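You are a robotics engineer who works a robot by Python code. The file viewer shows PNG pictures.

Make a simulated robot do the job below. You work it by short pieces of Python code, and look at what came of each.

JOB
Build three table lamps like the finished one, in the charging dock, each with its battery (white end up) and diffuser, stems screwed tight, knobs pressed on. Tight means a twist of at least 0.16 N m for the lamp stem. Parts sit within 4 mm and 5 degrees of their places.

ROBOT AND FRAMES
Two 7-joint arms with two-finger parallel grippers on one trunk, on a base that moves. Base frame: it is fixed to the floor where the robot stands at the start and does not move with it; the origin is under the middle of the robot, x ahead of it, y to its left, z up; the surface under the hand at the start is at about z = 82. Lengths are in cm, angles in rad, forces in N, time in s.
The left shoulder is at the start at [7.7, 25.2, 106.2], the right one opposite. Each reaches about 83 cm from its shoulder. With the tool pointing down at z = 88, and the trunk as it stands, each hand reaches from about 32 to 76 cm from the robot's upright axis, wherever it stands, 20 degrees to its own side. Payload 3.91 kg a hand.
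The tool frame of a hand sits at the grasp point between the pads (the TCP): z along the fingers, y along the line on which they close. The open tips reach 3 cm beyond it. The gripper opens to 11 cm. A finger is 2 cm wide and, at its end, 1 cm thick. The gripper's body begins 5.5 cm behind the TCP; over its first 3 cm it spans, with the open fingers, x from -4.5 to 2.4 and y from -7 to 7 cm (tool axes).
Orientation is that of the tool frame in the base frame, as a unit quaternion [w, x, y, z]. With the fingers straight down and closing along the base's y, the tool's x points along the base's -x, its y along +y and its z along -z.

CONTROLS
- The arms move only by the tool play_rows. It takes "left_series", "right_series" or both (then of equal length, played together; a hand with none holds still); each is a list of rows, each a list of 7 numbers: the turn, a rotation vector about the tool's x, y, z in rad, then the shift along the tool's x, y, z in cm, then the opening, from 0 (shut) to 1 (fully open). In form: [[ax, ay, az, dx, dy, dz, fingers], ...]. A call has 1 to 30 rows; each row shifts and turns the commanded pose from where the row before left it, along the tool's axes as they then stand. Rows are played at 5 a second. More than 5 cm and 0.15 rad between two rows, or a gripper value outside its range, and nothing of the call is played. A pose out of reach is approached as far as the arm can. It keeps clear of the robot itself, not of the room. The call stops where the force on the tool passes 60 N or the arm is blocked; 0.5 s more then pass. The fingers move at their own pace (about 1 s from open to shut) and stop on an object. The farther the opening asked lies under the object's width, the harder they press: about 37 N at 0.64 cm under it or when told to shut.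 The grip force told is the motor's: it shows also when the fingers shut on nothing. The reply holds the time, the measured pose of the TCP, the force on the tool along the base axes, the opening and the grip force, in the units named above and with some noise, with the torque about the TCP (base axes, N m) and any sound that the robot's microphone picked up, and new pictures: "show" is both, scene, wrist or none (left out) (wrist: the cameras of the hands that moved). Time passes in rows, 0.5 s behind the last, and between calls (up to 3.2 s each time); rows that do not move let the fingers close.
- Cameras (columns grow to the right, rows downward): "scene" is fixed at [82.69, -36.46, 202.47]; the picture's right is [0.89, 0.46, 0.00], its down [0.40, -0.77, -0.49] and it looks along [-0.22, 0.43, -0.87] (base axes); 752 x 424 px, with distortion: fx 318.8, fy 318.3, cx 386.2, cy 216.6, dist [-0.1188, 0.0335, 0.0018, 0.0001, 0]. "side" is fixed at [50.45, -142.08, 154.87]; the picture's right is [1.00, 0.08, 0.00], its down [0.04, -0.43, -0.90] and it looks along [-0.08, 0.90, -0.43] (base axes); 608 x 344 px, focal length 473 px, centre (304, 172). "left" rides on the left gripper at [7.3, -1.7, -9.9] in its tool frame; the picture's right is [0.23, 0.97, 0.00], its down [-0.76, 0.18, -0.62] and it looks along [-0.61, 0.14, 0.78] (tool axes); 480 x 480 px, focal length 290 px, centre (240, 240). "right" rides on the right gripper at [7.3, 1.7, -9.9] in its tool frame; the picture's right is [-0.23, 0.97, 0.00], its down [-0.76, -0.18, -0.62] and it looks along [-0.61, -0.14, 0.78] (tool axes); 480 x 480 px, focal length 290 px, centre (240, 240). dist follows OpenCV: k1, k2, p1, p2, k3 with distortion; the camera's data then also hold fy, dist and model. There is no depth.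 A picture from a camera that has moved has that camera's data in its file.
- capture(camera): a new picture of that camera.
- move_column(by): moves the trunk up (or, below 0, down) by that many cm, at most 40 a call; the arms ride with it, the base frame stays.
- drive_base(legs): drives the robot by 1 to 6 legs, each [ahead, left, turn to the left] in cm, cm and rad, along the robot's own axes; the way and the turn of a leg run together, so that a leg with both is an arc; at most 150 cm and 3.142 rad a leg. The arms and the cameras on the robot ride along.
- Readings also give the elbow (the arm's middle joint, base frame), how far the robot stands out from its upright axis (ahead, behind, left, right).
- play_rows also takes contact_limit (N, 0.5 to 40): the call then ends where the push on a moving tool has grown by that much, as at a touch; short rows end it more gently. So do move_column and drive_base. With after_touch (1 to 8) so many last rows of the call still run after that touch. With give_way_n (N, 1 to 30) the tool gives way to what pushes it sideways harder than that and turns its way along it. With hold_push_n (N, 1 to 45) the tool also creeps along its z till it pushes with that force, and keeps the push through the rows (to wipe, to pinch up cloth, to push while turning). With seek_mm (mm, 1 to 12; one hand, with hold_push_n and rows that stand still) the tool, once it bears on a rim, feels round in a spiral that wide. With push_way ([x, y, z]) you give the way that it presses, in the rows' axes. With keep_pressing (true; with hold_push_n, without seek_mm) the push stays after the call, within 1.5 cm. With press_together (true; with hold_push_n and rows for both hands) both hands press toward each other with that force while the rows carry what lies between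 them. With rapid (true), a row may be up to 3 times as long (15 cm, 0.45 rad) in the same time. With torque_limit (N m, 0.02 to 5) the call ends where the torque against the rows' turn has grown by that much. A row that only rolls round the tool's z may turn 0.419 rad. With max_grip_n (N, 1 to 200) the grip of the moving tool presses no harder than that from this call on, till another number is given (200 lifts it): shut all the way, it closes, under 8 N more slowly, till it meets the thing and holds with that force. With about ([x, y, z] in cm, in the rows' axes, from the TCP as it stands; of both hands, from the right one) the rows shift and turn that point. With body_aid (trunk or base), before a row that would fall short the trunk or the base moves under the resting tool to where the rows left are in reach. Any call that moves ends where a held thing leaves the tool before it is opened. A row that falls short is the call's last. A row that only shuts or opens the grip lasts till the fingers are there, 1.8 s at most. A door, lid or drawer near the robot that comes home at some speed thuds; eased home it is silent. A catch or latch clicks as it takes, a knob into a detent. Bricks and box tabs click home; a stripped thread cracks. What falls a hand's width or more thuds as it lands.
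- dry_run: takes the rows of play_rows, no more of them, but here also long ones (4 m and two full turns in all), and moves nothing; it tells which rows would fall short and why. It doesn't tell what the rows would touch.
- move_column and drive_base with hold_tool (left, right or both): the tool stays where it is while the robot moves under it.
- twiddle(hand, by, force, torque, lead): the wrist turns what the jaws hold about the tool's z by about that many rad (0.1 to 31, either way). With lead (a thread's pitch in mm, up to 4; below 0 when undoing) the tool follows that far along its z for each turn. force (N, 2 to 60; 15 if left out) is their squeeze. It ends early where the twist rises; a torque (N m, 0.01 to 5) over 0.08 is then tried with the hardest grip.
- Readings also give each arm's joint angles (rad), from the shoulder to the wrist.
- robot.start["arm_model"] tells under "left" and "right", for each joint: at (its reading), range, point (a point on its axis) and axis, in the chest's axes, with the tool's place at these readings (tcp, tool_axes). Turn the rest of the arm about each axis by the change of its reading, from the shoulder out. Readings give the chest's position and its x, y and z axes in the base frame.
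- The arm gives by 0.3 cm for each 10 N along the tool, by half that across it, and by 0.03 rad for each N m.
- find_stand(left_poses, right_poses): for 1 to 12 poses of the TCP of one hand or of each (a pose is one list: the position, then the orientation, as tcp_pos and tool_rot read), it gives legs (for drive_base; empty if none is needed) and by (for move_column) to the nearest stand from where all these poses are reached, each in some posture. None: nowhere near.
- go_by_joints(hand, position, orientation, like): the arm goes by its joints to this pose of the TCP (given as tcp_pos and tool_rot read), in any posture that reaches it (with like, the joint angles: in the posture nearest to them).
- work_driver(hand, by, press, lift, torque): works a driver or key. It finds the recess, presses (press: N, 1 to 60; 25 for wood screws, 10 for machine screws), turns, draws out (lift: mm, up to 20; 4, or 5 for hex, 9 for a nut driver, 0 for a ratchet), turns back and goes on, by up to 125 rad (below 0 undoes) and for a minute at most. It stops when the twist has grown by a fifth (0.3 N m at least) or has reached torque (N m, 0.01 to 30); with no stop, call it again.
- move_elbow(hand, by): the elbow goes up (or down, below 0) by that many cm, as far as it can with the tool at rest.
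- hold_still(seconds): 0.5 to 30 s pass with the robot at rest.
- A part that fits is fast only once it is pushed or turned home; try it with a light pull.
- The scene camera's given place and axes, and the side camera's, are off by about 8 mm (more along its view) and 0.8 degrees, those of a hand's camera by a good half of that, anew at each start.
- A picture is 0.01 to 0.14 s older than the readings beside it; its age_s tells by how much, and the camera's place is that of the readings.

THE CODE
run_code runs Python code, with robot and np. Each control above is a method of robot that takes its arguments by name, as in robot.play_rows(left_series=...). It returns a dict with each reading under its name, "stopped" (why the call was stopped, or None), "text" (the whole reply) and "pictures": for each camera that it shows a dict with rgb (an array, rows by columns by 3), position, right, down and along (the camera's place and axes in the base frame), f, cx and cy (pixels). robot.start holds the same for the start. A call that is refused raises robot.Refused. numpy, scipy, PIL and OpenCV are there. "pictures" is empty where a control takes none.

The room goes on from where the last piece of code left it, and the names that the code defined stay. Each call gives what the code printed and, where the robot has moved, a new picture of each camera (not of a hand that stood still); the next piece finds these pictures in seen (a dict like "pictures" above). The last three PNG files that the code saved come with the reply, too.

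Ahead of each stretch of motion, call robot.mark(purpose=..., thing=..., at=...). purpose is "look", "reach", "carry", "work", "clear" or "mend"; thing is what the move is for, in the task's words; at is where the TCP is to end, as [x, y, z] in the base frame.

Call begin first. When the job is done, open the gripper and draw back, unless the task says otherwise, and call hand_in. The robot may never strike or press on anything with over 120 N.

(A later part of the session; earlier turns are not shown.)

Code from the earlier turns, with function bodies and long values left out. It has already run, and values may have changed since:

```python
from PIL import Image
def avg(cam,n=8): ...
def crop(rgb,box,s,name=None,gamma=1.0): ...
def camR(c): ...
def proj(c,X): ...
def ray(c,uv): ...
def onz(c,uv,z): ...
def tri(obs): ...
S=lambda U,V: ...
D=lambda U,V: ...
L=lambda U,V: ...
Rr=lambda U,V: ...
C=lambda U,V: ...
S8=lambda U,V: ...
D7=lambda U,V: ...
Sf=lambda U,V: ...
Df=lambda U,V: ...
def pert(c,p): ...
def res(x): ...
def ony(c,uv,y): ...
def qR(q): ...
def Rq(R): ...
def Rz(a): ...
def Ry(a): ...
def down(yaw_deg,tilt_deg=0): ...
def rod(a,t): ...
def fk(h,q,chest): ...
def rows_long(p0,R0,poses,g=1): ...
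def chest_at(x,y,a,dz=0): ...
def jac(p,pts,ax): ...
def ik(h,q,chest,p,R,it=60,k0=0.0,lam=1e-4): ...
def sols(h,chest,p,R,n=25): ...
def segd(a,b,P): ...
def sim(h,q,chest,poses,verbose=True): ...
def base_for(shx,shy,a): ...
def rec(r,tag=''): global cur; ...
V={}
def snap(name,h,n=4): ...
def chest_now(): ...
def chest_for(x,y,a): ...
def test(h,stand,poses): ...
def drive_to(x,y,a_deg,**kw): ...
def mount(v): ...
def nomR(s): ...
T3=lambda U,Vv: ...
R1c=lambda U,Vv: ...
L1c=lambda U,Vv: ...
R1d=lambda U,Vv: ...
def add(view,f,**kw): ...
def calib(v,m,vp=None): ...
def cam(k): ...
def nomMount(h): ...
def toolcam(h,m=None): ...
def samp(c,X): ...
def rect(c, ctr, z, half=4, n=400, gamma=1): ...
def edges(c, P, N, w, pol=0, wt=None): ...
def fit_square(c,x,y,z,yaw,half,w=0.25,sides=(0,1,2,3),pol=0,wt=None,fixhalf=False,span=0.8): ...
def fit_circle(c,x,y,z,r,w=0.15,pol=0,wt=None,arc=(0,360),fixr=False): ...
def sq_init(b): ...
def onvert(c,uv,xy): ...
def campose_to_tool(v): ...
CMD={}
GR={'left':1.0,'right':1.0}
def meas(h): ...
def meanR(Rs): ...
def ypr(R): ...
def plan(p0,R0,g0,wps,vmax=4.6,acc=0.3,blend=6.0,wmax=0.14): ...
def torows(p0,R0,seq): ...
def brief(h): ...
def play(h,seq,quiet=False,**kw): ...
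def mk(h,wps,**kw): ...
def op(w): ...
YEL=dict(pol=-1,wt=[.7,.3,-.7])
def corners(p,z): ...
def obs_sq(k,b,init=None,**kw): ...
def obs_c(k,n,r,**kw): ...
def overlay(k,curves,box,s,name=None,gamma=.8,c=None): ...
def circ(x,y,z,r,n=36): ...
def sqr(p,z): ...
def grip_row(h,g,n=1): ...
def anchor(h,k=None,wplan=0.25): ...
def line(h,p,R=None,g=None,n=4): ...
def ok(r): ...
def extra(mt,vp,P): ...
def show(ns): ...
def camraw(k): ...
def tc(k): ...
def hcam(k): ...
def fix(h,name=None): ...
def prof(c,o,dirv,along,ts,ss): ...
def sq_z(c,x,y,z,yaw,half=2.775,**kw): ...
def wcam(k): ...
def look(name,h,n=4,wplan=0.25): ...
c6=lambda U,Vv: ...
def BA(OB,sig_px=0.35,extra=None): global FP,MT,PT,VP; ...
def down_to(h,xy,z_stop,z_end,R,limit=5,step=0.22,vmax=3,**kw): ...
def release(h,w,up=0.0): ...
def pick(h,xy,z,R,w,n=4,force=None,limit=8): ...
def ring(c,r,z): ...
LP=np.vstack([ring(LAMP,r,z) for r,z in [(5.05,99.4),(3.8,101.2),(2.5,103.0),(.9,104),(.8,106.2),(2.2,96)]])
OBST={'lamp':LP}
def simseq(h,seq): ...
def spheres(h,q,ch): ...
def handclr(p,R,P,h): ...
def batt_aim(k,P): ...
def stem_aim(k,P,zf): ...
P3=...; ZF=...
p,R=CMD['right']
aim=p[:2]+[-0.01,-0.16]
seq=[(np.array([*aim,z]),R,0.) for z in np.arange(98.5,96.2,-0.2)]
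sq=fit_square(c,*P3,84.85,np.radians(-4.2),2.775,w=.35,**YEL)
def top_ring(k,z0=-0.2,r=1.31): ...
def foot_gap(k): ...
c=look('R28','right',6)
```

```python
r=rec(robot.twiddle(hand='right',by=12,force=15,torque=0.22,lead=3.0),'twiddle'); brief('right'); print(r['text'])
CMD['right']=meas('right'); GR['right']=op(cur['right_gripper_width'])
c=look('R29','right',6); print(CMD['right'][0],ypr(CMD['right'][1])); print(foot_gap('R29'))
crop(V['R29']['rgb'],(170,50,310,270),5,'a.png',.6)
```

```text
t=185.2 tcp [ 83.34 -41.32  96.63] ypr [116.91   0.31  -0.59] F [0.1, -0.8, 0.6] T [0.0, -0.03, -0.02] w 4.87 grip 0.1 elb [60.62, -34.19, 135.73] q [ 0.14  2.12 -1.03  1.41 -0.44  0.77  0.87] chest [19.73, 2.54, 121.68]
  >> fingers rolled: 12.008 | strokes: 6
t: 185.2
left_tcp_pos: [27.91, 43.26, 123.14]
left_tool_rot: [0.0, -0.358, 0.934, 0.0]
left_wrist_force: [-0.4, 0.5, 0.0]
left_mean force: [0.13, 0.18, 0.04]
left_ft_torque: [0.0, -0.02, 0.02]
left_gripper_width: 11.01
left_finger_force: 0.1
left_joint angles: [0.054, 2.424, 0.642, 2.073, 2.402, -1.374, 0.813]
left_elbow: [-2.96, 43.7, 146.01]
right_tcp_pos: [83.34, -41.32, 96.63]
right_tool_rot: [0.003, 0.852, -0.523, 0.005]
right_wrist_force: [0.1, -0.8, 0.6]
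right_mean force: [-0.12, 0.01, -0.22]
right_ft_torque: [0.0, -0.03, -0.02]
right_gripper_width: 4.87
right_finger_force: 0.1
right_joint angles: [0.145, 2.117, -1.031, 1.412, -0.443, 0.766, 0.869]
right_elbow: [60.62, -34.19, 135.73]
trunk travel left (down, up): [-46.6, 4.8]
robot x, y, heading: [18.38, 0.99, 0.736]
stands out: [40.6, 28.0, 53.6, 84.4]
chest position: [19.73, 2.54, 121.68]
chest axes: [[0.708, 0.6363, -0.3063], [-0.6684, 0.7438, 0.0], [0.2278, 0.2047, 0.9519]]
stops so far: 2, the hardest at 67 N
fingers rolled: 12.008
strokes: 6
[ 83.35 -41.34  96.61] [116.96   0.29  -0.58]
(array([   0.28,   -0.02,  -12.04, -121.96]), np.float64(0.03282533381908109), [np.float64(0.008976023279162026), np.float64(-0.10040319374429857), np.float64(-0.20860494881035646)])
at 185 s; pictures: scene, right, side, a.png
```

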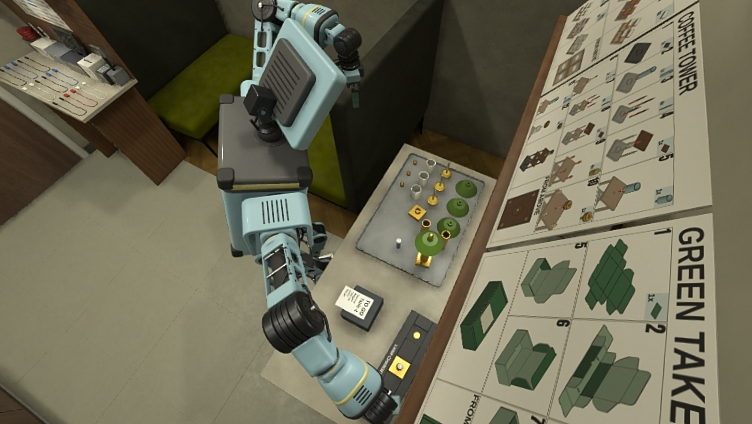

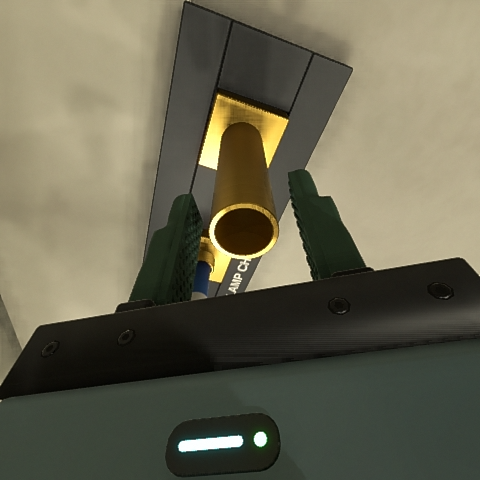

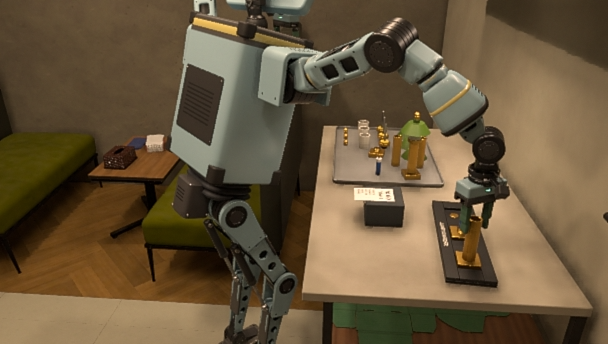

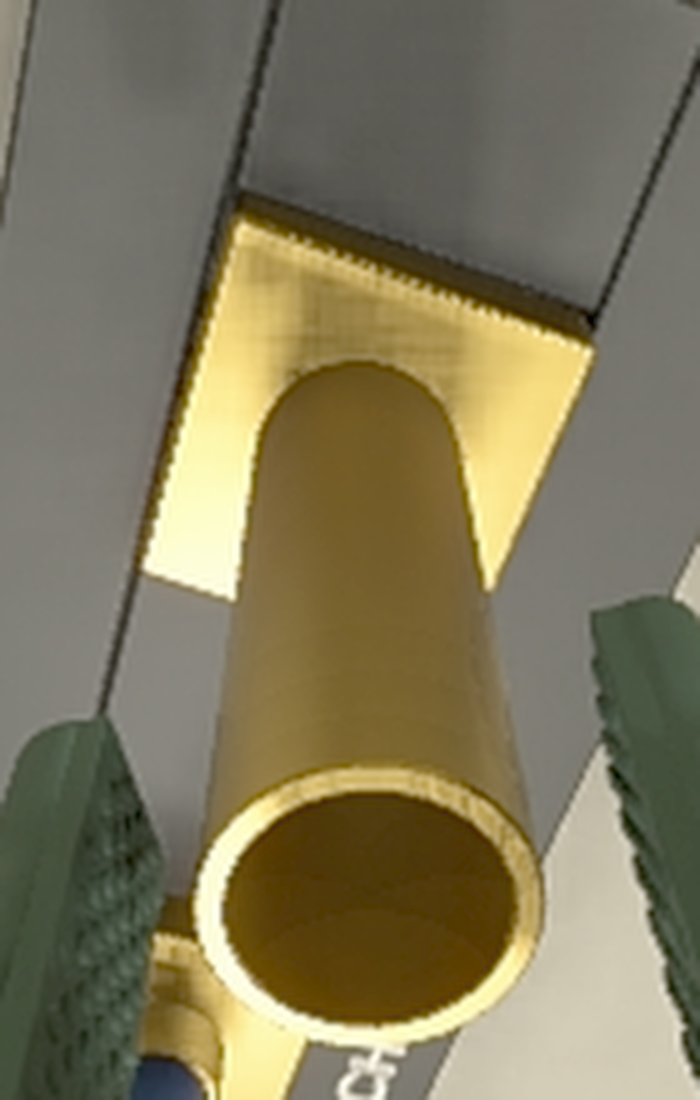

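```python
for k in ['R25','R27','R28','R29']:
    h=hcam(k); p,R=V[k]['cmd']
    out=[]
    for z in (-0.1,-0.3,-0.5):
        f=fit_circle(h,-.1 if k<'R28' else .1,0,z,1.31,w=.15,pol=1,arc=(-120,120)); out.append(np.r_[z,f[0],f[1]])
    print(k,p,'\n',np.array(out).round(3))
ims=[]
for k in ['D27','D29']:
    if k not in V: snap(k,'side',4)
    ims.append(crop(V[k]['rgb'],(450,205,500,275),12,gamma=.6))
ims.append(crop(V['D0']['rgb'],(385,120,435,190),12,gamma=.6))
Image.fromarray(np.hstack(ims)).save('a.png')
```

```text
R25 [ 83.55 -41.74 106.87] 
 [[-0.1  -0.16 -0.01  1.29  0.01]
 [-0.3  -0.02 -0.04  1.31  0.01]
 [-0.5   0.13 -0.07  1.34  0.01]]
R27 [ 83.34 -41.44  97.12] 
 [[-0.1  -0.16 -0.01  1.29  0.01]
 [-0.3  -0.01 -0.04  1.31  0.01]
 [-0.5   0.13 -0.07  1.34  0.01]]
R28 [ 83.38 -41.41  96.92] 
 [[-0.1   0.17 -0.07  1.34  0.01]
 [-0.3   0.32 -0.1   1.36  0.01]
 [-0.5   0.47 -0.13  1.39  0.01]]
R29 [ 83.35 -41.34  96.61] 
 [[-0.1   0.06 -0.01  1.35  0.01]
 [-0.3   0.21 -0.04  1.38  0.01]
 [-0.5   0.36 -0.07  1.4   0.01]]
at 185 s; pictures: a.png
```

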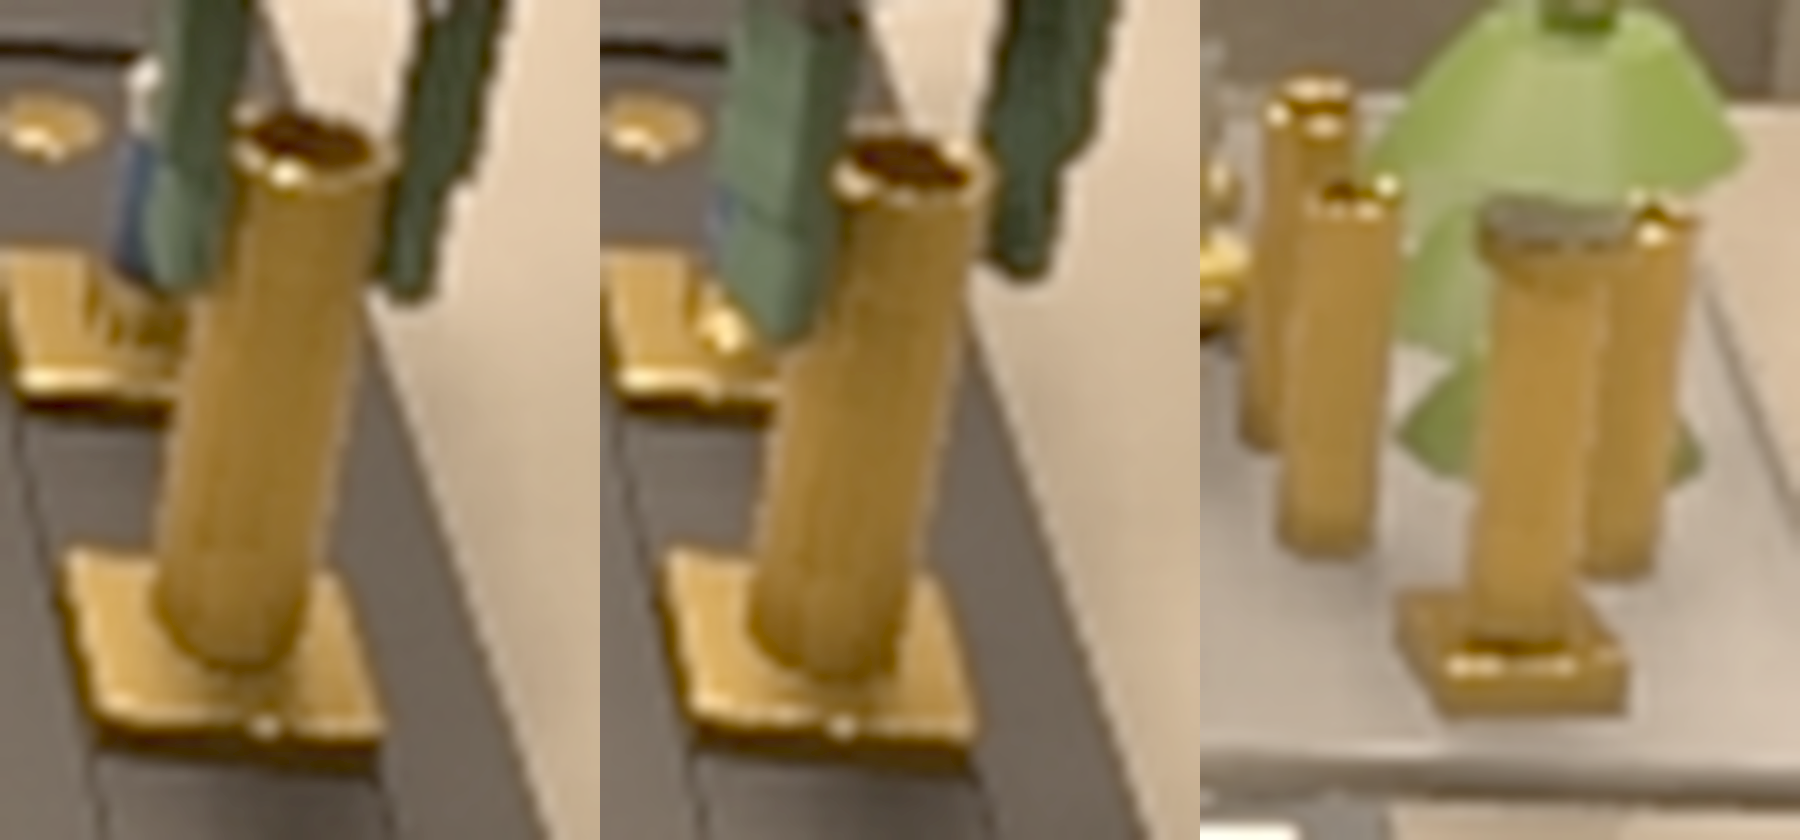

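```python
r=rec(robot.twiddle(hand='right',by=12.5,force=15,torque=0.22,lead=1.5),'twiddle'); brief('right')
CMD['right']=meas('right'); GR['right']=op(cur['right_gripper_width'])
c=look('R30','right',6); print(CMD['right'][0],ypr(CMD['right'][1])); print(foot_gap('R30'))
snap('D30','side',4)
Image.fromarray(np.hstack([crop(V[k]['rgb'],(450,205,500,275),12,gamma=.6) for k in ['D27','D29','D30']])).save('a.png')
```

```text
t=198.3 tcp [ 83.34 -41.31  96.63] ypr [78.39 -0.12 -0.39] F [-0.1, 0.2, 0.6] T [0.0, 0.01, 0.02] w 4.86 grip 0.0 elb [62.65, -32.0, 136.34] q [-0.01  2.17 -1.02  1.41 -0.21  0.74  1.4 ] chest [19.73, 2.54, 121.68]
  >> fingers rolled: 0.367 | strokes: 2 | stopped: the twist at the wrist rose to the torque asked for
[ 83.37 -41.32  96.66] [78.38 -0.1  -0.38]
(array([  0.23,   0.01, -11.95, -80.76]), np.float64(-0.07404372215942677), [np.float64(-0.0197682938497451), np.float64(-0.12656083897426557), np.float64(-0.23440571128368398)])
at 198 s; pictures: scene, right, side, a.png
```

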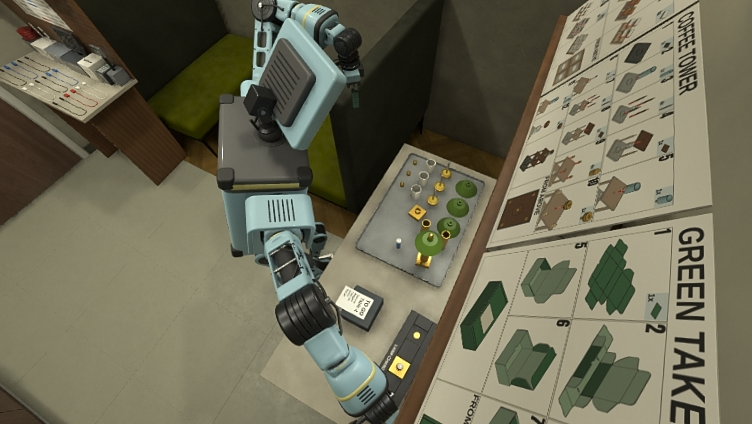

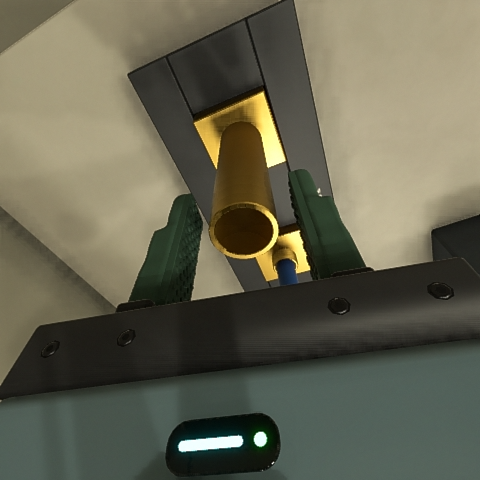

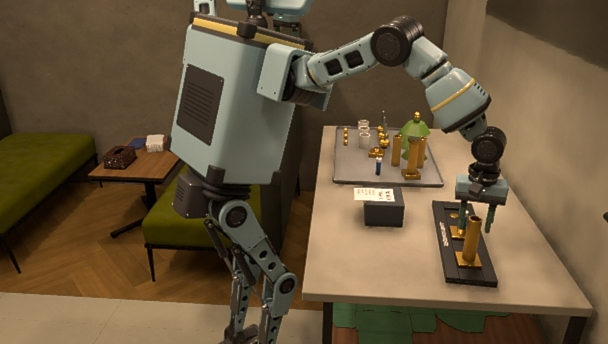

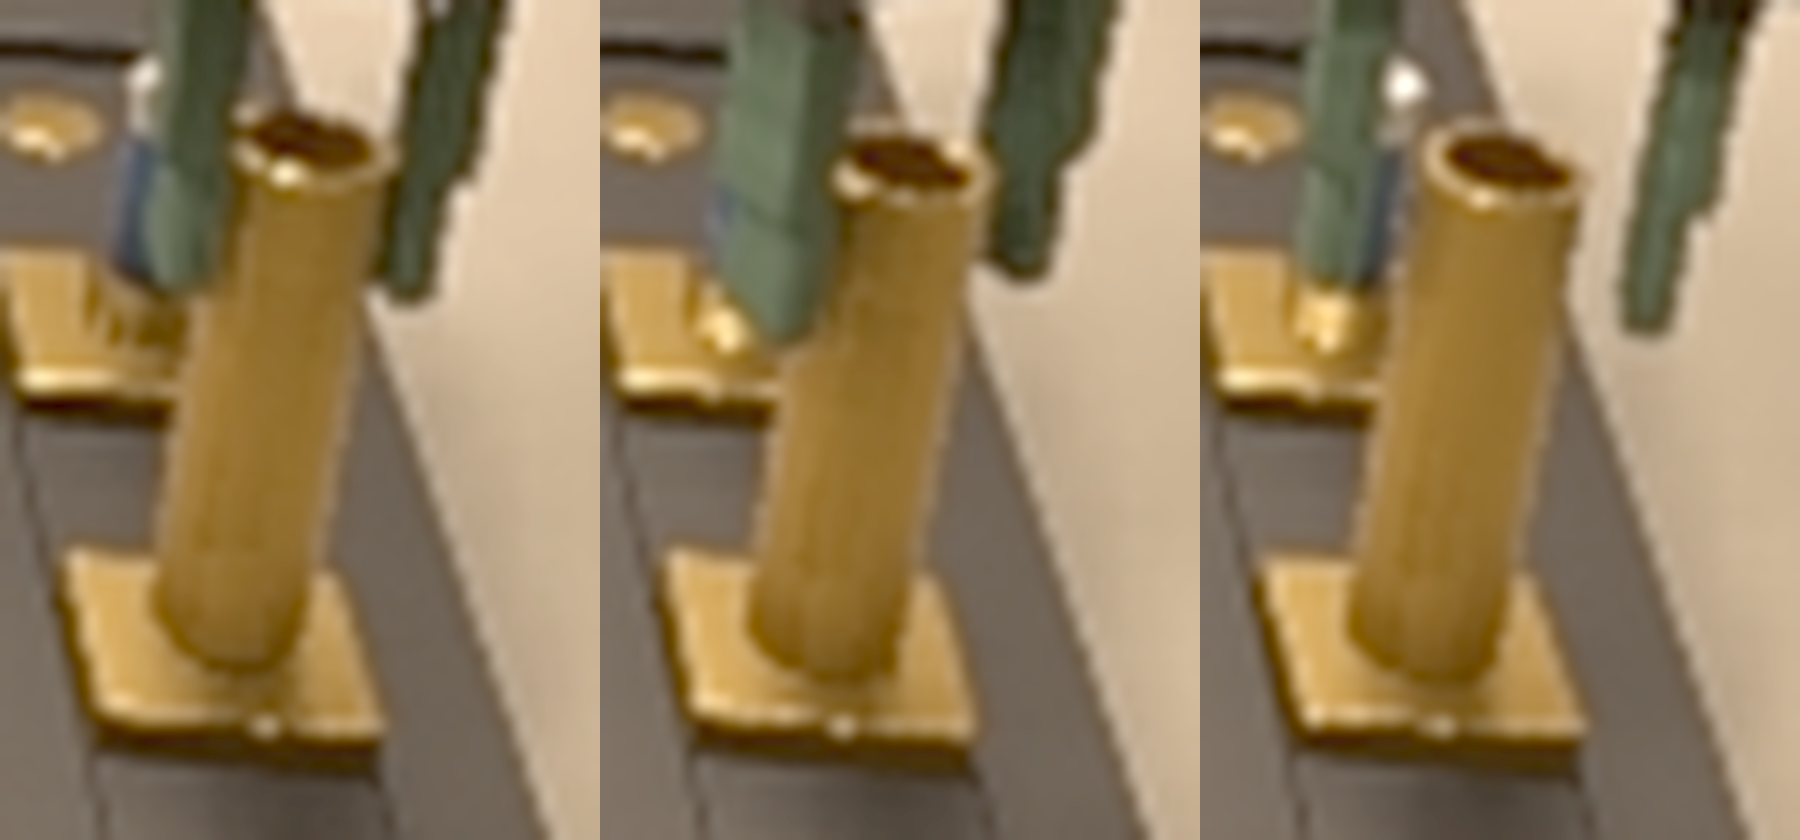

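```python
p,R=CMD['right']; y0=ypr(R)[0]
play('right',[(p,R,0.)],max_grip_n=20)
seq=[(p,Rz(-0.005*(i+1))@R,0.) for i in range(30)]
r=play('right',seq,torque_limit=0.2); print(ypr(meas('right')[1])[0]-y0)
c=look('R31','right',4); print(foot_gap('R31'),ypr(CMD['right'][1]))
```

```text
t=199.7 tcp [ 83.35 -41.32  96.63] ypr [78.39 -0.12 -0.39] F [0.4, 0.2, 0.3] T [0.06, 0.01, -0.02] w 3.05 grip 17.9 elb [62.65, -32.0, 136.34] q [-0.02  2.17 -1.02  1.41 -0.21  0.74  1.4 ] chest [19.73, 2.54, 121.68]
  >> right joints allow a turn about the tool's z of: [2.269, -4.887]
  rows 1 err [-0.02  0.   -0.03] [-0.01  0.02  0.01]
t=204.4 tcp [ 83.34 -41.33  96.63] ypr [74.4   0.03 -0.41] F [1.1, 0.6, -0.4] T [0.03, 0.0, 0.03] w 3.05 grip 18.7 elb [62.57, -31.6, 136.54] q [-0.03  2.17 -1.02  1.41 -0.19  0.74  1.45] chest [19.74, 2.55, 121.68]
  >> right joints allow a turn about the tool's z of: [2.269, -4.887] | stopped in row 16 (right hand): the torque grew by the amount asked; the commanded pose is now the measured one
  rows 30 err [-0.03 -0.01 -0.03] [-0.05 -0.15  4.62]
-3.9793897216138134
(array([  0.23,   0.01, -11.91, -79.72]), np.float64(-0.0707618237450427), [np.float64(-0.019203227839333953), np.float64(-0.12775457274827157), np.float64(-0.23665321506104475)]) [74.44  0.01 -0.42]
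at 204 s; pictures: scene, right, side
```

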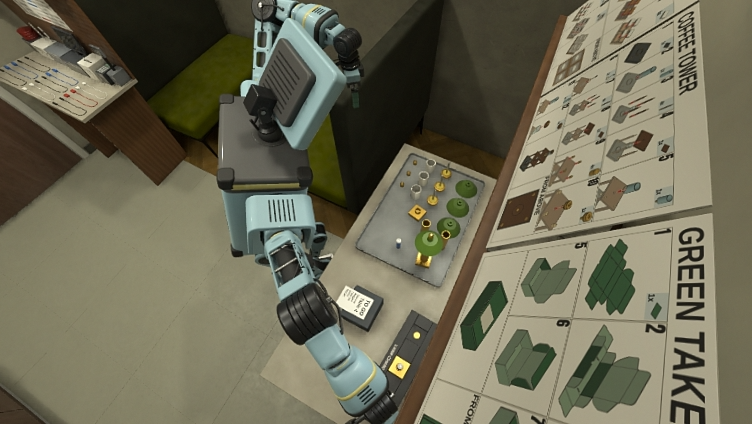

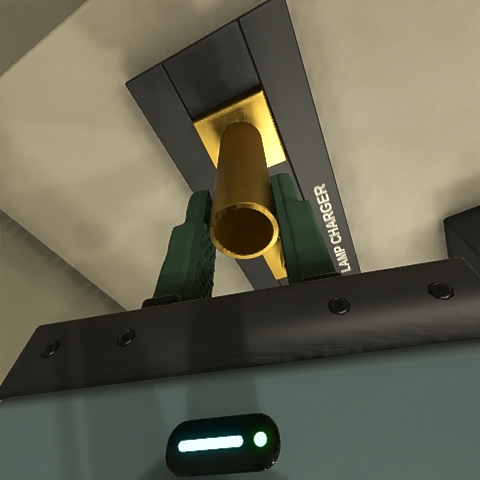

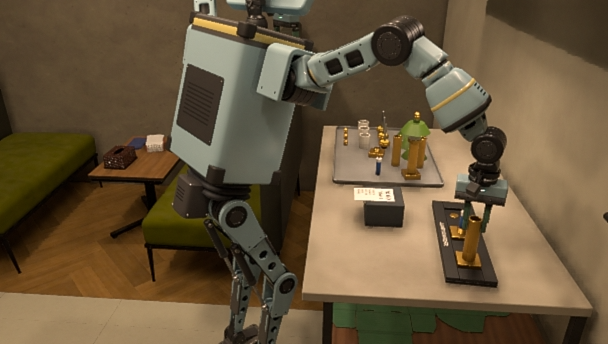

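```python
def playlong(h,seq,**kw):
    n=len(seq); k=-(-n//30); r=None
    for part in np.array_split(np.arange(n),k):
        r=play(h,[seq[i] for i in part],quiet=part[-1]!=n-1,**kw)
        if not ok(r): brief(h); break
    return r
def drylong(h,seq):
    if len(seq)>30:
        idx=np.unique(np.linspace(0,len(seq)-1,30).round().astype(int)); seq=[seq[i] for i in idx]
    return robot.dry_run(**{h+'_series':torows(*CMD[h],seq)})['text']
def simseq(h,seq,trace=False):
    q=np.array(cur[h+'_joint angles']); ch=chest_now(); cl=99; em=0; hc={}
    for p,R,g in seq:
        q,e=ik(h,q,ch,p,R,it=20); em=max(em,e); Sx,_,_=spheres(h,q,ch)
        cl=min(cl,(np.linalg.norm(Sx[:,None,:3]-LP[None],axis=2)-Sx[:,3:]).min())
        for n,P in OBST.items(): hc[n]=round(min(hc.get(n,99),handclr(p,R,P,h)),1)
        if trace: print(p,q,fk(h,q,ch)[2][3].round(0))
    t=drylong(h,seq)
    print('  sim: rows',len(seq),'q',q,'elb',fk(h,q,ch)[2][3].round(1),'arm gap %.1f'%cl,'hand gap',{k:float(v) for k,v in hc.items()},'err %.3f'%em,'|',t)
    return min(cl,*hc.values()) if t.startswith('every') else -1
p0,R0=CMD['right']; ST=np.array([71.03,20.6]); g0=GR['right']; GR['right']=op(4.9)
seq=mk('right',[([p0[0],p0[1],104],down(80),None),([77,-22,107],down(155),None),([68,-6,109],down(225),None),([64,14,109],down(285),None),([*ST,107],down(295),None),([*ST,101],down(295),None)],blend=[3,8,8,6,3],wmax=0.148,acc=.4)
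GR['right']=g0
g=simseq('right',seq+[(np.array([*ST,z]),down(295),.47) for z in (98,94.6)],trace=True)
```

```text
[ 83.35 -41.36  98.46] [ 0.01  2.2  -1.05  1.41 -0.19  0.77  1.42] [ 62. -32. 137.]
[ 83.31 -41.25 102.1 ] [ 0.07  2.27 -1.08  1.42 -0.19  0.84  1.37] [ 61. -31. 139.]
[ 82.72 -39.44 104.21] [ 0.11  2.33 -1.07  1.49 -0.22  0.84  1.3 ] [ 60. -30. 141.]
[ 82.03 -37.34 104.62] [ 0.13  2.37 -1.04  1.57 -0.27  0.82  1.22] [ 59. -30. 142.]
[ 81.34 -35.22 104.95] [ 0.16  2.4  -1.01  1.65 -0.32  0.8   1.15] [ 58. -30. 143.]
[ 80.64 -33.1  105.28] [ 0.17  2.43 -0.98  1.71 -0.36  0.78  1.08] [ 57. -29. 144.]
[ 79.95 -30.98 105.61] [ 0.19  2.46 -0.94  1.78 -0.41  0.76  1.02] [ 57. -29. 145.]
[ 79.25 -28.86 105.94] [ 0.21  2.48 -0.9   1.83 -0.45  0.75  0.95] [ 56. -29. 146.]
[ 78.51 -26.76 106.26] [ 0.22  2.5  -0.85  1.89 -0.5   0.75  0.89] [ 56. -28. 146.]
[ 77.7  -24.68 106.56] [ 0.23  2.51 -0.81  1.94 -0.54  0.74  0.83] [ 55. -28. 146.]
[ 76.85 -22.61 106.86] [ 0.24  2.53 -0.76  1.99 -0.58  0.74  0.77] [ 55. -28. 147.]
[ 75.94 -20.61 107.14] [ 0.25  2.54 -0.71  2.04 -0.62  0.74  0.72] [ 55. -28. 147.]
[ 74.99 -18.63 107.41] [ 0.27  2.54 -0.65  2.08 -0.68  0.75  0.68] [ 54. -28. 147.]
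[ 73.99 -16.69 107.66] [ 0.28  2.54 -0.6   2.12 -0.71  0.76  0.62] [ 54. -28. 147.]
[ 72.93 -14.76 107.9 ] [ 0.28  2.54 -0.54  2.16 -0.74  0.76  0.56] [ 54. -28. 148.]
[ 71.86 -12.85 108.14] [ 0.28  2.54 -0.47  2.2  -0.77  0.77  0.51] [ 54. -27. 148.]
[ 70.82 -10.91 108.37] [ 0.27  2.54 -0.4   2.23 -0.8   0.78  0.45] [ 54. -27. 148.]
[ 69.88  -8.93 108.55] [ 0.25  2.53 -0.32  2.25 -0.82  0.8   0.4 ] [ 55. -27. 148.]
[ 69.02  -6.9  108.71] [ 0.22  2.52 -0.24  2.26 -0.84  0.81  0.34] [ 55. -26. 147.]
[ 68.17  -4.61 108.85] [ 0.18  2.52 -0.14  2.27 -0.85  0.83  0.28] [ 56. -25. 147.]
[ 67.35  -1.99 108.95] [ 0.12  2.52 -0.03  2.26 -0.86  0.84  0.23] [ 57. -24. 147.]
[ 66.68   0.68 108.99] [ 0.05  2.53  0.08  2.24 -0.86  0.85  0.16] [ 58. -22. 147.]
[ 66.13   3.37 109.  ] [-0.03  2.53  0.2   2.21 -0.88  0.88  0.1 ] [ 59. -21. 146.]
[ 65.59   6.07 109.  ] [-0.11  2.54  0.32  2.17 -0.9   0.91  0.03] [ 61. -19. 145.]
[ 65.06   8.77 109.  ] [-0.21  2.54  0.44  2.12 -0.93  0.96 -0.04] [ 62. -17. 144.]
[ 64.9  11.5 108.9] [-0.31  2.54  0.56  2.05 -0.97  1.01 -0.12] [ 63. -16. 143.]
[ 65.64  14.7  108.57] [-0.45  2.54  0.71  1.95 -1.02  1.1  -0.21] [ 65. -13. 140.]
[ 68.44  18.16 107.74] [-0.63  2.54  0.87  1.77 -1.1   1.21 -0.32] [ 67. -11. 136.]
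[ 70.89  20.47 105.36] [-0.82  2.54  1.03  1.62 -1.21  1.29 -0.4 ] [ 69.  -9. 132.]
[ 71.03  20.6  102.46] [-0.88  2.54  1.03  1.62 -1.26  1.25 -0.39] [ 70.  -9. 130.]
[ 71.03  20.6  101.  ] [-0.91  2.54  1.03  1.62 -1.28  1.23 -0.38] [ 70.  -9. 130.]
[71.03 20.6  98.  ] [-0.98  2.55  1.03  1.61 -1.34  1.19 -0.37] [ 70.  -8. 128.]
[71.03 20.6  94.6 ] [-1.07  2.55  1.06  1.59 -1.41  1.17 -0.35] [ 70.  -8. 125.]
  sim: rows 33 q [-1.07  2.55  1.06  1.59 -1.41  1.17 -0.35] elb [ 70.4  -8.  125.2] arm gap 4.6 hand gap {'lamp': 1.7} err 0.001 | every row is in reach
at 204 s; pictures: scene, side
```

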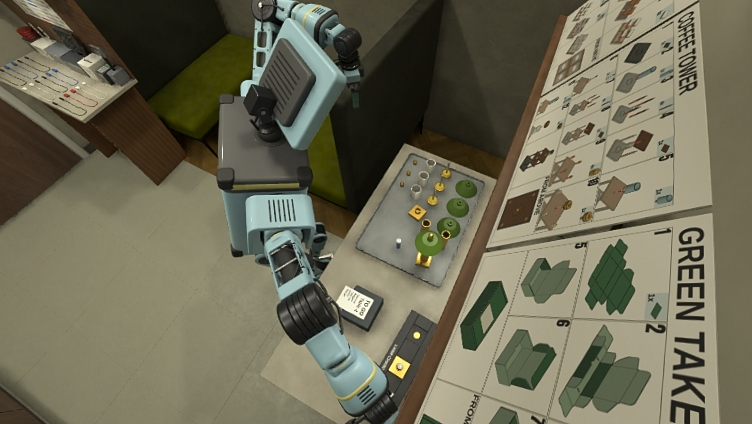

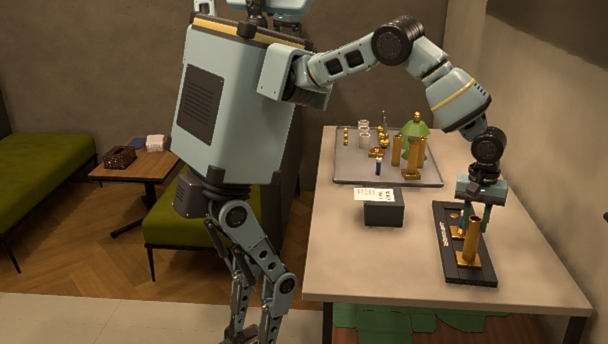

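```python
def jpath(h,q0,q1,n=15,show=True):
    ch=chest_now(); cl=99;hc=99
    for t in np.linspace(0,1,n):
        q=q0+(q1-q0)*t; Sx,p,R=spheres(h,q,ch)
        a=(np.linalg.norm(Sx[:,None,:3]-LP[None],axis=2)-Sx[:,3:]).min(); b=handclr(p,R,LP,h); cl=min(cl,a); hc=min(hc,b)
        if show: print(p,ypr(R).round(0),'elb',fk(h,q,ch)[2][3].round(0),'%.1f %.1f'%(a,b))
    return cl,hc
ch=chest_now(); qa,_=ik('right',cur['right_joint angles'],ch,np.array([*p0[:2],105]),down(74))
WP=np.array([68,20,112.])
qb,e=ik('right',[2.1,0.6,-1.5,1.7,-1.5,1.7,-0.3],ch,WP,down(-65)); print(qb,e)
jpath('right',qa,qb)
WP=np.array([66,-2,110.])
qb,e=ik('right',[2.1,1.3,-1.5,2.3,-1.5,1.7,-0.3],ch,WP,down(-65)); print(qb,e)
jpath('right',qa,qb)
```

```text
[ 2.05  0.67 -1.51  1.69 -1.42  1.72 -0.25] 4.064481929866304e-05
[ 83.34 -41.35 105.  ] [74.  0.  0.] elb [ 60. -30. 141.] 41.3 44.2
[ 80.44 -40.39 100.86] [82. -5.  8.] elb [ 59. -34. 138.] 41.5 43.2
[ 78.06 -37.9   96.86] [ 91. -10.  15.] elb [ 59. -37. 135.] 41.6 41.3
[ 76.19 -34.11  93.38] [103. -15.  21.] elb [ 59. -39. 131.] 40.5 37.6
[ 74.78 -29.33  90.68] [117. -21.  25.] elb [ 59. -40. 128.] 36.3 32.8
[ 73.76 -23.89  88.94] [135. -26.  28.] elb [ 60. -40. 124.] 31.3 26.7
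[ 73.01 -18.09  88.21] [158. -32.  27.] elb [ 61. -39. 120.] 25.6 20.5
[ 72.46 -12.19  88.5 ] [-179.  -36.   25.] elb [ 63. -37. 118.] 19.4 14.4
[72.02 -6.43 89.74] [-158.  -39.   21.] elb [ 65. -34. 116.] 12.8 8.4
[71.64 -0.94 91.82] [-141.  -40.   16.] elb [ 67. -30. 115.] 6.4 1.7
[71.23  4.17 94.67] [-125.  -37.   11.] elb [ 69. -26. 115.] 2.1 0.0
[70.76  8.85 98.18] [-110.  -31.    6.] elb [ 70. -22. 117.] -0.6 0.0
[ 70.13  13.06 102.29] [-95. -23.   2.] elb [ 71. -18. 119.] 3.0 0.0
[ 69.25  16.78 106.92] [-79. -12.   0.] elb [ 71. -14. 122.] 9.7 6.1
[ 68.  20. 112.] [-65.   0.   0.] elb [ 71. -10. 126.] 16.7 13.4
[ 2.09  1.36 -1.51  2.3  -1.36  1.74 -0.32] 5.879977758596056e-05
[ 83.34 -41.35 105.  ] [74.  0.  0.] elb [ 60. -30. 141.] 41.3 44.2
[ 79.97 -39.73 102.3 ] [83. -5.  7.] elb [ 59. -33. 140.] 41.7 42.8
[ 77.03 -37.14  99.89] [ 93. -10.  13.] elb [ 57. -36. 138.] 41.9 40.7
[ 74.49 -33.84  97.97] [106. -15.  19.] elb [ 57. -38. 136.] 40.5 37.3
[ 72.34 -30.1   96.65] [120. -21.  23.] elb [ 56. -40. 133.] 37.1 32.7
[ 70.51 -26.19  95.98] [139. -26.  25.] elb [ 56. -41. 131.] 33.4 28.0
[ 68.97 -22.31  95.91] [160. -30.  25.] elb [ 56. -42. 128.] 29.4 24.0
[ 67.71 -18.64  96.39] [-178.  -34.   22.] elb [ 57. -42. 126.] 25.4 20.2
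[ 66.71 -15.27  97.31] [-158.  -37.   19.] elb [ 58. -41. 124.] 21.7 16.7
[ 65.99 -12.26  98.61] [-141.  -37.   14.] elb [ 60. -40. 122.] 18.6 14.5
[ 65.55  -9.61 100.23] [-125.  -34.   10.] elb [ 61. -39. 121.] 16.5 10.6
[ 65.38  -7.3  102.16] [-110.  -28.    6.] elb [ 63. -38. 121.] 15.6 9.4
[ 65.45  -5.27 104.4 ] [-95. -21.   3.] elb [ 64. -36. 121.] 15.2 8.4
[ 65.69  -3.51 107.  ] [-79. -11.   1.] elb [ 65. -34. 122.] 15.8 11.3
[ 66.  -2. 110.] [-65.   0.   0.] elb [ 66. -32. 123.] 17.7 12.2
at 204 s; pictures: none, as the robot has not moved
```

```python
robot.mark(purpose='clear',thing='lamp stem',at=[83.35,-41.35,104])
play('right',release('right',4.9),quiet=True,max_grip_n=30)
p0,R0=CMD['right']
play('right',mk('right',[([p0[0],p0[1],104],down(115),None)],wmax=.148,acc=.5))
robot.mark(purpose='reach',thing='lamp stem',at=[71.03,20.6,94.6])
r=rec(robot.move_elbow(hand='right',by=-19),'elbow'); brief('right'); fix('right')
```

```text
t=206.8 tcp [ 83.33 -41.35 104.02] ypr [115.16   0.19  -0.12] F [-0.1, 0.2, 0.2] T [0.0, -0.01, -0.03] w 4.9 grip 0.0 elb [58.44, -33.35, 139.99] q [ 0.23  2.25 -1.07  1.42 -0.39  0.9   0.86] chest [19.73, 2.54, 121.68]
  >> right joints allow a turn about the tool's z of: [2.967, -4.189]
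  rows 7 err [-0.02  0.01  0.02] [-0.12 -0.19  0.16]
t=210.2 tcp [ 83.32 -41.35 103.99] ypr [115.07   0.1   -0.06] F [0.6, -1.1, 0.1] T [-0.01, 0.01, 0.03] w 4.9 grip 0.0 elb [52.81, -44.97, 120.89] q [ 1.91  1.94 -1.51  1.42 -1.59  1.64  1.35] chest [19.76, 2.65, 121.4]
at 210 s; pictures: scene, right, side
```

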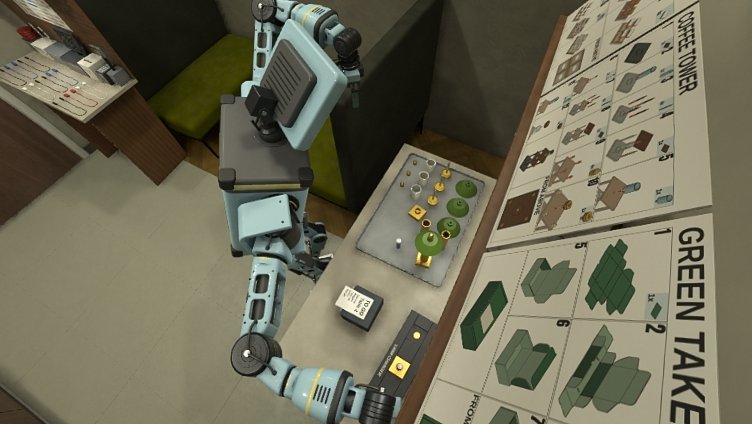

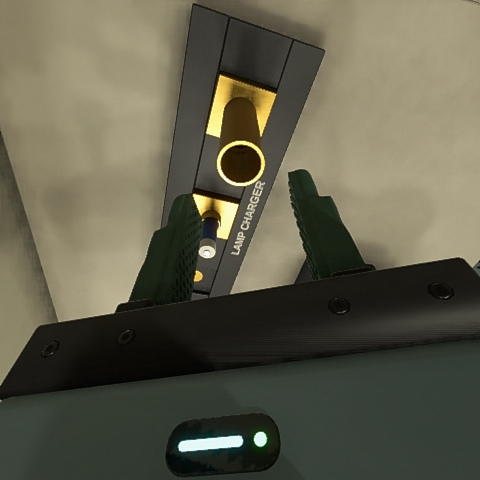

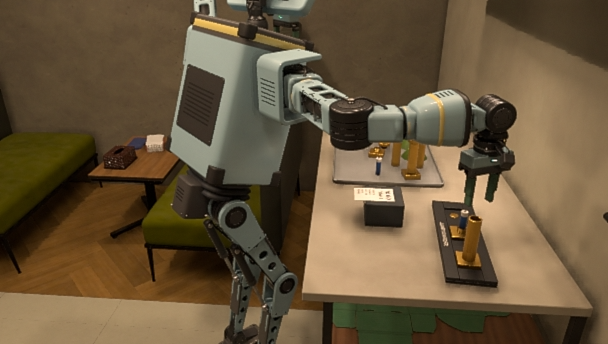

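```python
c=look('R32','right'); print('stem top P3',fit_circle(c,83.4,-41.35,96.35,1.32,w=.2,pol=1)[:2])
seq=mk('right',[([76,-22,107],down(175),None),([68,-6,109],down(230),None),([64,14,109],down(287),None),([*ST,107],down(295),None),([*ST,102],down(295),None)],blend=[8,8,6,3],wmax=0.148,acc=.35)
g=simseq('right',seq); simseq('right',seq+[(np.array([*ST,z]),down(295),.47) for z in (98,94.6)])
if g>1.5:
    playlong('right',seq); c=look('R33','right'); print(CMD['right'][0],ypr(CMD['right'][1]))
    p,e,_=fit_circle(c,*ST,93.77,1.32,w=.3,pol=1); print(p,e)
    simseq('right',line('right',[p[0],p[1],94.6],down(-65),None,5))
    snap('D33','side',2); crop(V['D33']['rgb'],(350,60,470,190),7,'a.png',.6)
```

```text
stem top P3 (array([ 83.39, -41.24,   1.34]), np.float64(0.006158343461757809))
  sim: rows 26 q [ 1.84  0.68 -1.49  1.62 -1.61  1.62 -0.34] elb [ 71.1 -10.2 119.7] arm gap 8.1 hand gap {'lamp': 5.6} err 0.001 | every row is in reach
  sim: rows 28 q [ 1.73  0.67 -1.55  1.6  -1.7   1.49 -0.35] elb [ 70.8 -10.1 116.3] arm gap 2.1 hand gap {'lamp': 1.7} err 0.001 | every row is in reach
t=215.8 tcp [ 70.93  20.73 102.3 ] ypr [-64.84  -0.23   0.28] F [-0.5, -0.8, -0.3] T [0.0, -0.01, 0.0] w 4.9 grip 0.1 elb [71.08, -10.26, 120.49] q [ 1.85  0.68 -1.52  1.62 -1.59  1.6  -0.34] chest [19.73, 2.45, 121.71]
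  >> right joints allow a turn about the tool's z of: [3.316, -2.618]
  rows 26 err [-0.1   0.13  0.3 ] [0.28 0.23 0.16]
[ 70.99  20.7  102.23] [-64.8   -0.16   0.26]
[71.11 20.59  1.33] 0.006700060561509291
  sim: rows 5 q [ 1.74  0.67 -1.58  1.59 -1.69  1.47 -0.35] elb [ 70.8 -10.1 117. ] arm gap 2.3 hand gap {'lamp': 1.7} err 0.001 | every row is in reach
at 216 s; pictures: scene, right, side, a.png
```

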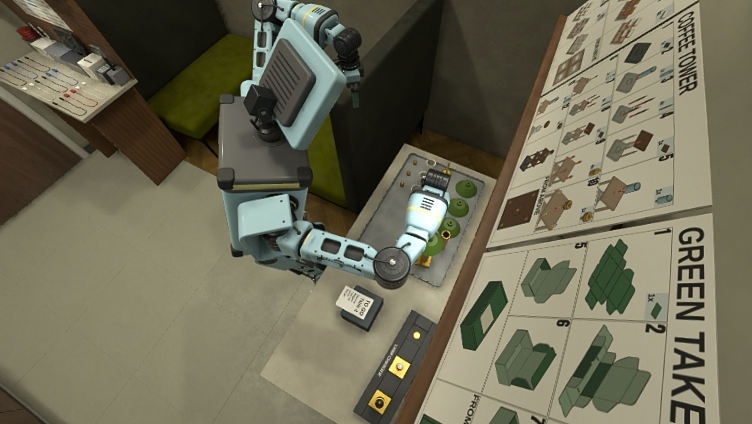

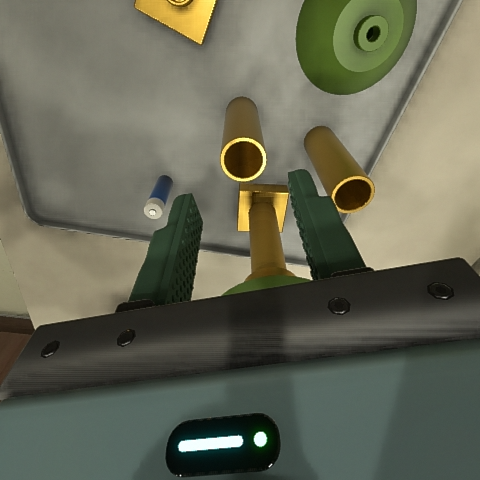

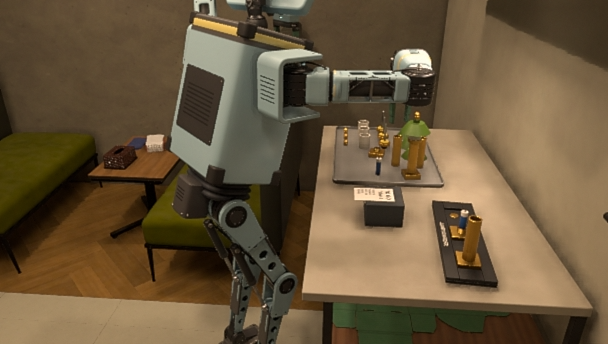

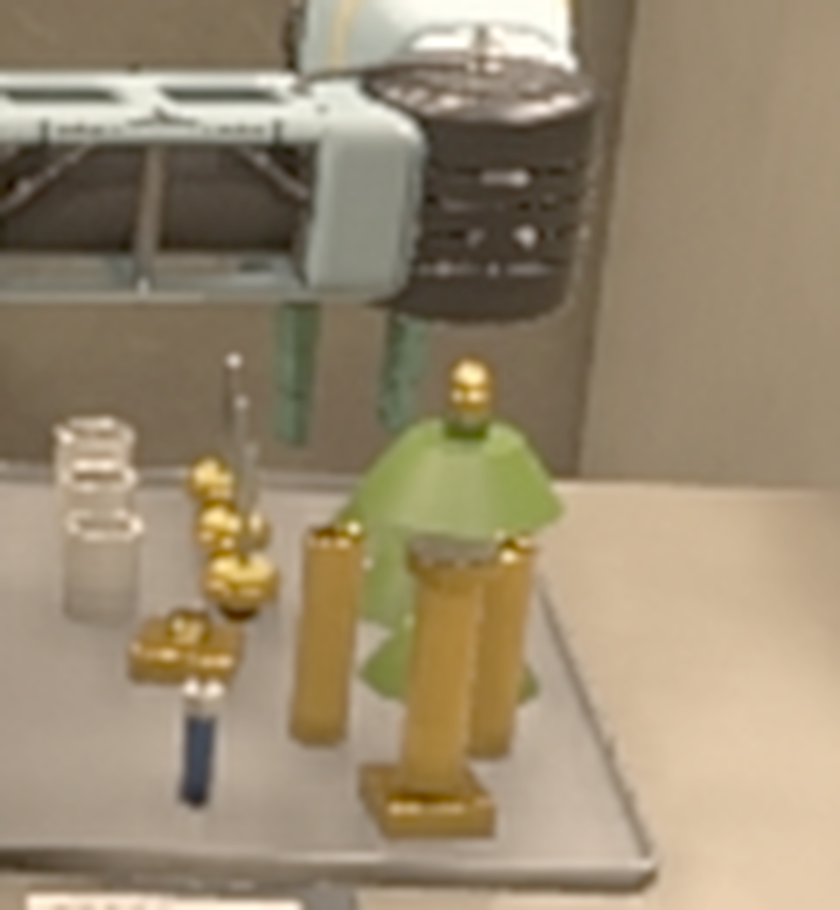

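```python
if pick('right',[71.1,20.6],94.7,down(-65),4.6,n=5,force=30,limit=4):
    c=look('R34','right'); snap('D34','side',2); p0=CMD['right'][0]; P2=np.array([84.25,-28.97]); ZF=82.3-p0[2]; print(p0); stem_aim('R34',P2,ZF)
    crop(V['D34']['rgb'],(350,60,470,190),6,'b.png',.6)
    seq=mk('right',[([p0[0]-1,p0[1]+.5,105],down(-65),None),([62,14,110],down(-65),None),([67,-8,110],None,None),([*P2,107.5],down(-94),None)],blend=[4,6,12])
    if 3.0<cur['right_gripper_width']<3.3 and simseq('right',seq)>1.5:
        robot.mark(purpose='carry',thing='lamp stem',at=[84.25,-28.97,97.8])
        play('right',seq); c=look('R35','right',6); print(CMD['right'][0],ypr(CMD['right'][1]))
        pf,pt=stem_aim('R35',P2,ZF); sq=fit_square(c,*P2,84.85,np.radians(-4.2),2.775,w=.35,**YEL); print(sq[:2])
        a=overlay('R35',[circ(pf[0],pf[1],ZF,1.6),circ(pt[0],pt[1],ZF+11.45,1.6)],(170,50,310,270),4,c=hcam('R35'),gamma=.6)
        b=overlay('R35',[sqr(sq[0],84.85),circ(*sq[0][:2],91.15,.89)],(170,50,310,270),4,c=c,gamma=.6); Image.fromarray(np.hstack([a,b])).save('a.png')
```

```text
t=219.3 tcp [70.86 20.55 94.61] ypr [-64.84   0.     0.  ] F [-1.0, 0.1, 0.3] T [-0.01, -0.02, 0.02] w 4.68 grip 0.1 elb [70.85, -10.12, 116.52] q [ 1.73  0.67 -1.57  1.59 -1.69  1.48 -0.35] chest [19.74, 2.45, 121.71]
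  >> right joints allow a turn about the tool's z of: [3.316, -2.618]
  rows 5 err [-0.24 -0.05 -0.09] [0.   0.   0.16]
t=220.3 tcp [70.87 20.56 94.61] ypr [-65.25  -0.1    0.06] F [-0.3, -0.9, 0.4] T [0.01, 0.0, 0.0] w 3.13 grip 27.5 elb [70.78, -10.1, 116.84] q [ 1.73  0.67 -1.57  1.59 -1.7   1.48 -0.34] chest [19.74, 2.45, 121.71]
  >> right joints allow a turn about the tool's z of: [3.316, -2.618]
  rows 1 err [-0.23 -0.04 -0.09] [ 0.06  0.1  -0.25]
[70.95 20.55 94.61]
foot (array([-0.05,  0.  ,  1.6 ]), np.float64(0.006792936773671432)) top (array([-0.02, -0.01,  1.35]), np.float64(0.009776299863803461))
  sim: rows 18 q [ 1.91  1.79 -1.43  1.62 -1.57  1.74 -0.94] elb [ 57.  -42.5 121.4] arm gap 3.4 hand gap {'lamp': 2.6} err 0.001 | every row is in reach
t=224.5 tcp [ 84.5  -28.97 107.69] ypr [-93.89  -0.17  -0.16] F [0.1, 0.0, -0.9] T [-0.01, 0.0, -0.01] w 3.13 grip 27.7 elb [57.03, -42.34, 121.75] q [ 1.85  1.78 -1.38  1.6  -1.56  1.74 -0.95] chest [19.67, 2.47, 121.58]
  >> right joints allow a turn about the tool's z of: [3.84, -1.92]
  rows 18 err [0.25 0.   0.19] [-0.16  0.17  0.11]
[ 84.5  -28.97 107.64] [-93.9   -0.15  -0.18]
foot (array([-0.03,  0.  ,  1.6 ]), np.float64(0.008229700978814147)) top (array([-0.16,  0.05,  1.4 ]), np.float64(0.022868305505035935))
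(array([ 84.3 , -28.9 ,  -0.07,   2.75]), np.float64(0.00639091735197117))
at 224 s; pictures: scene, right, side, b.png, a.png
```

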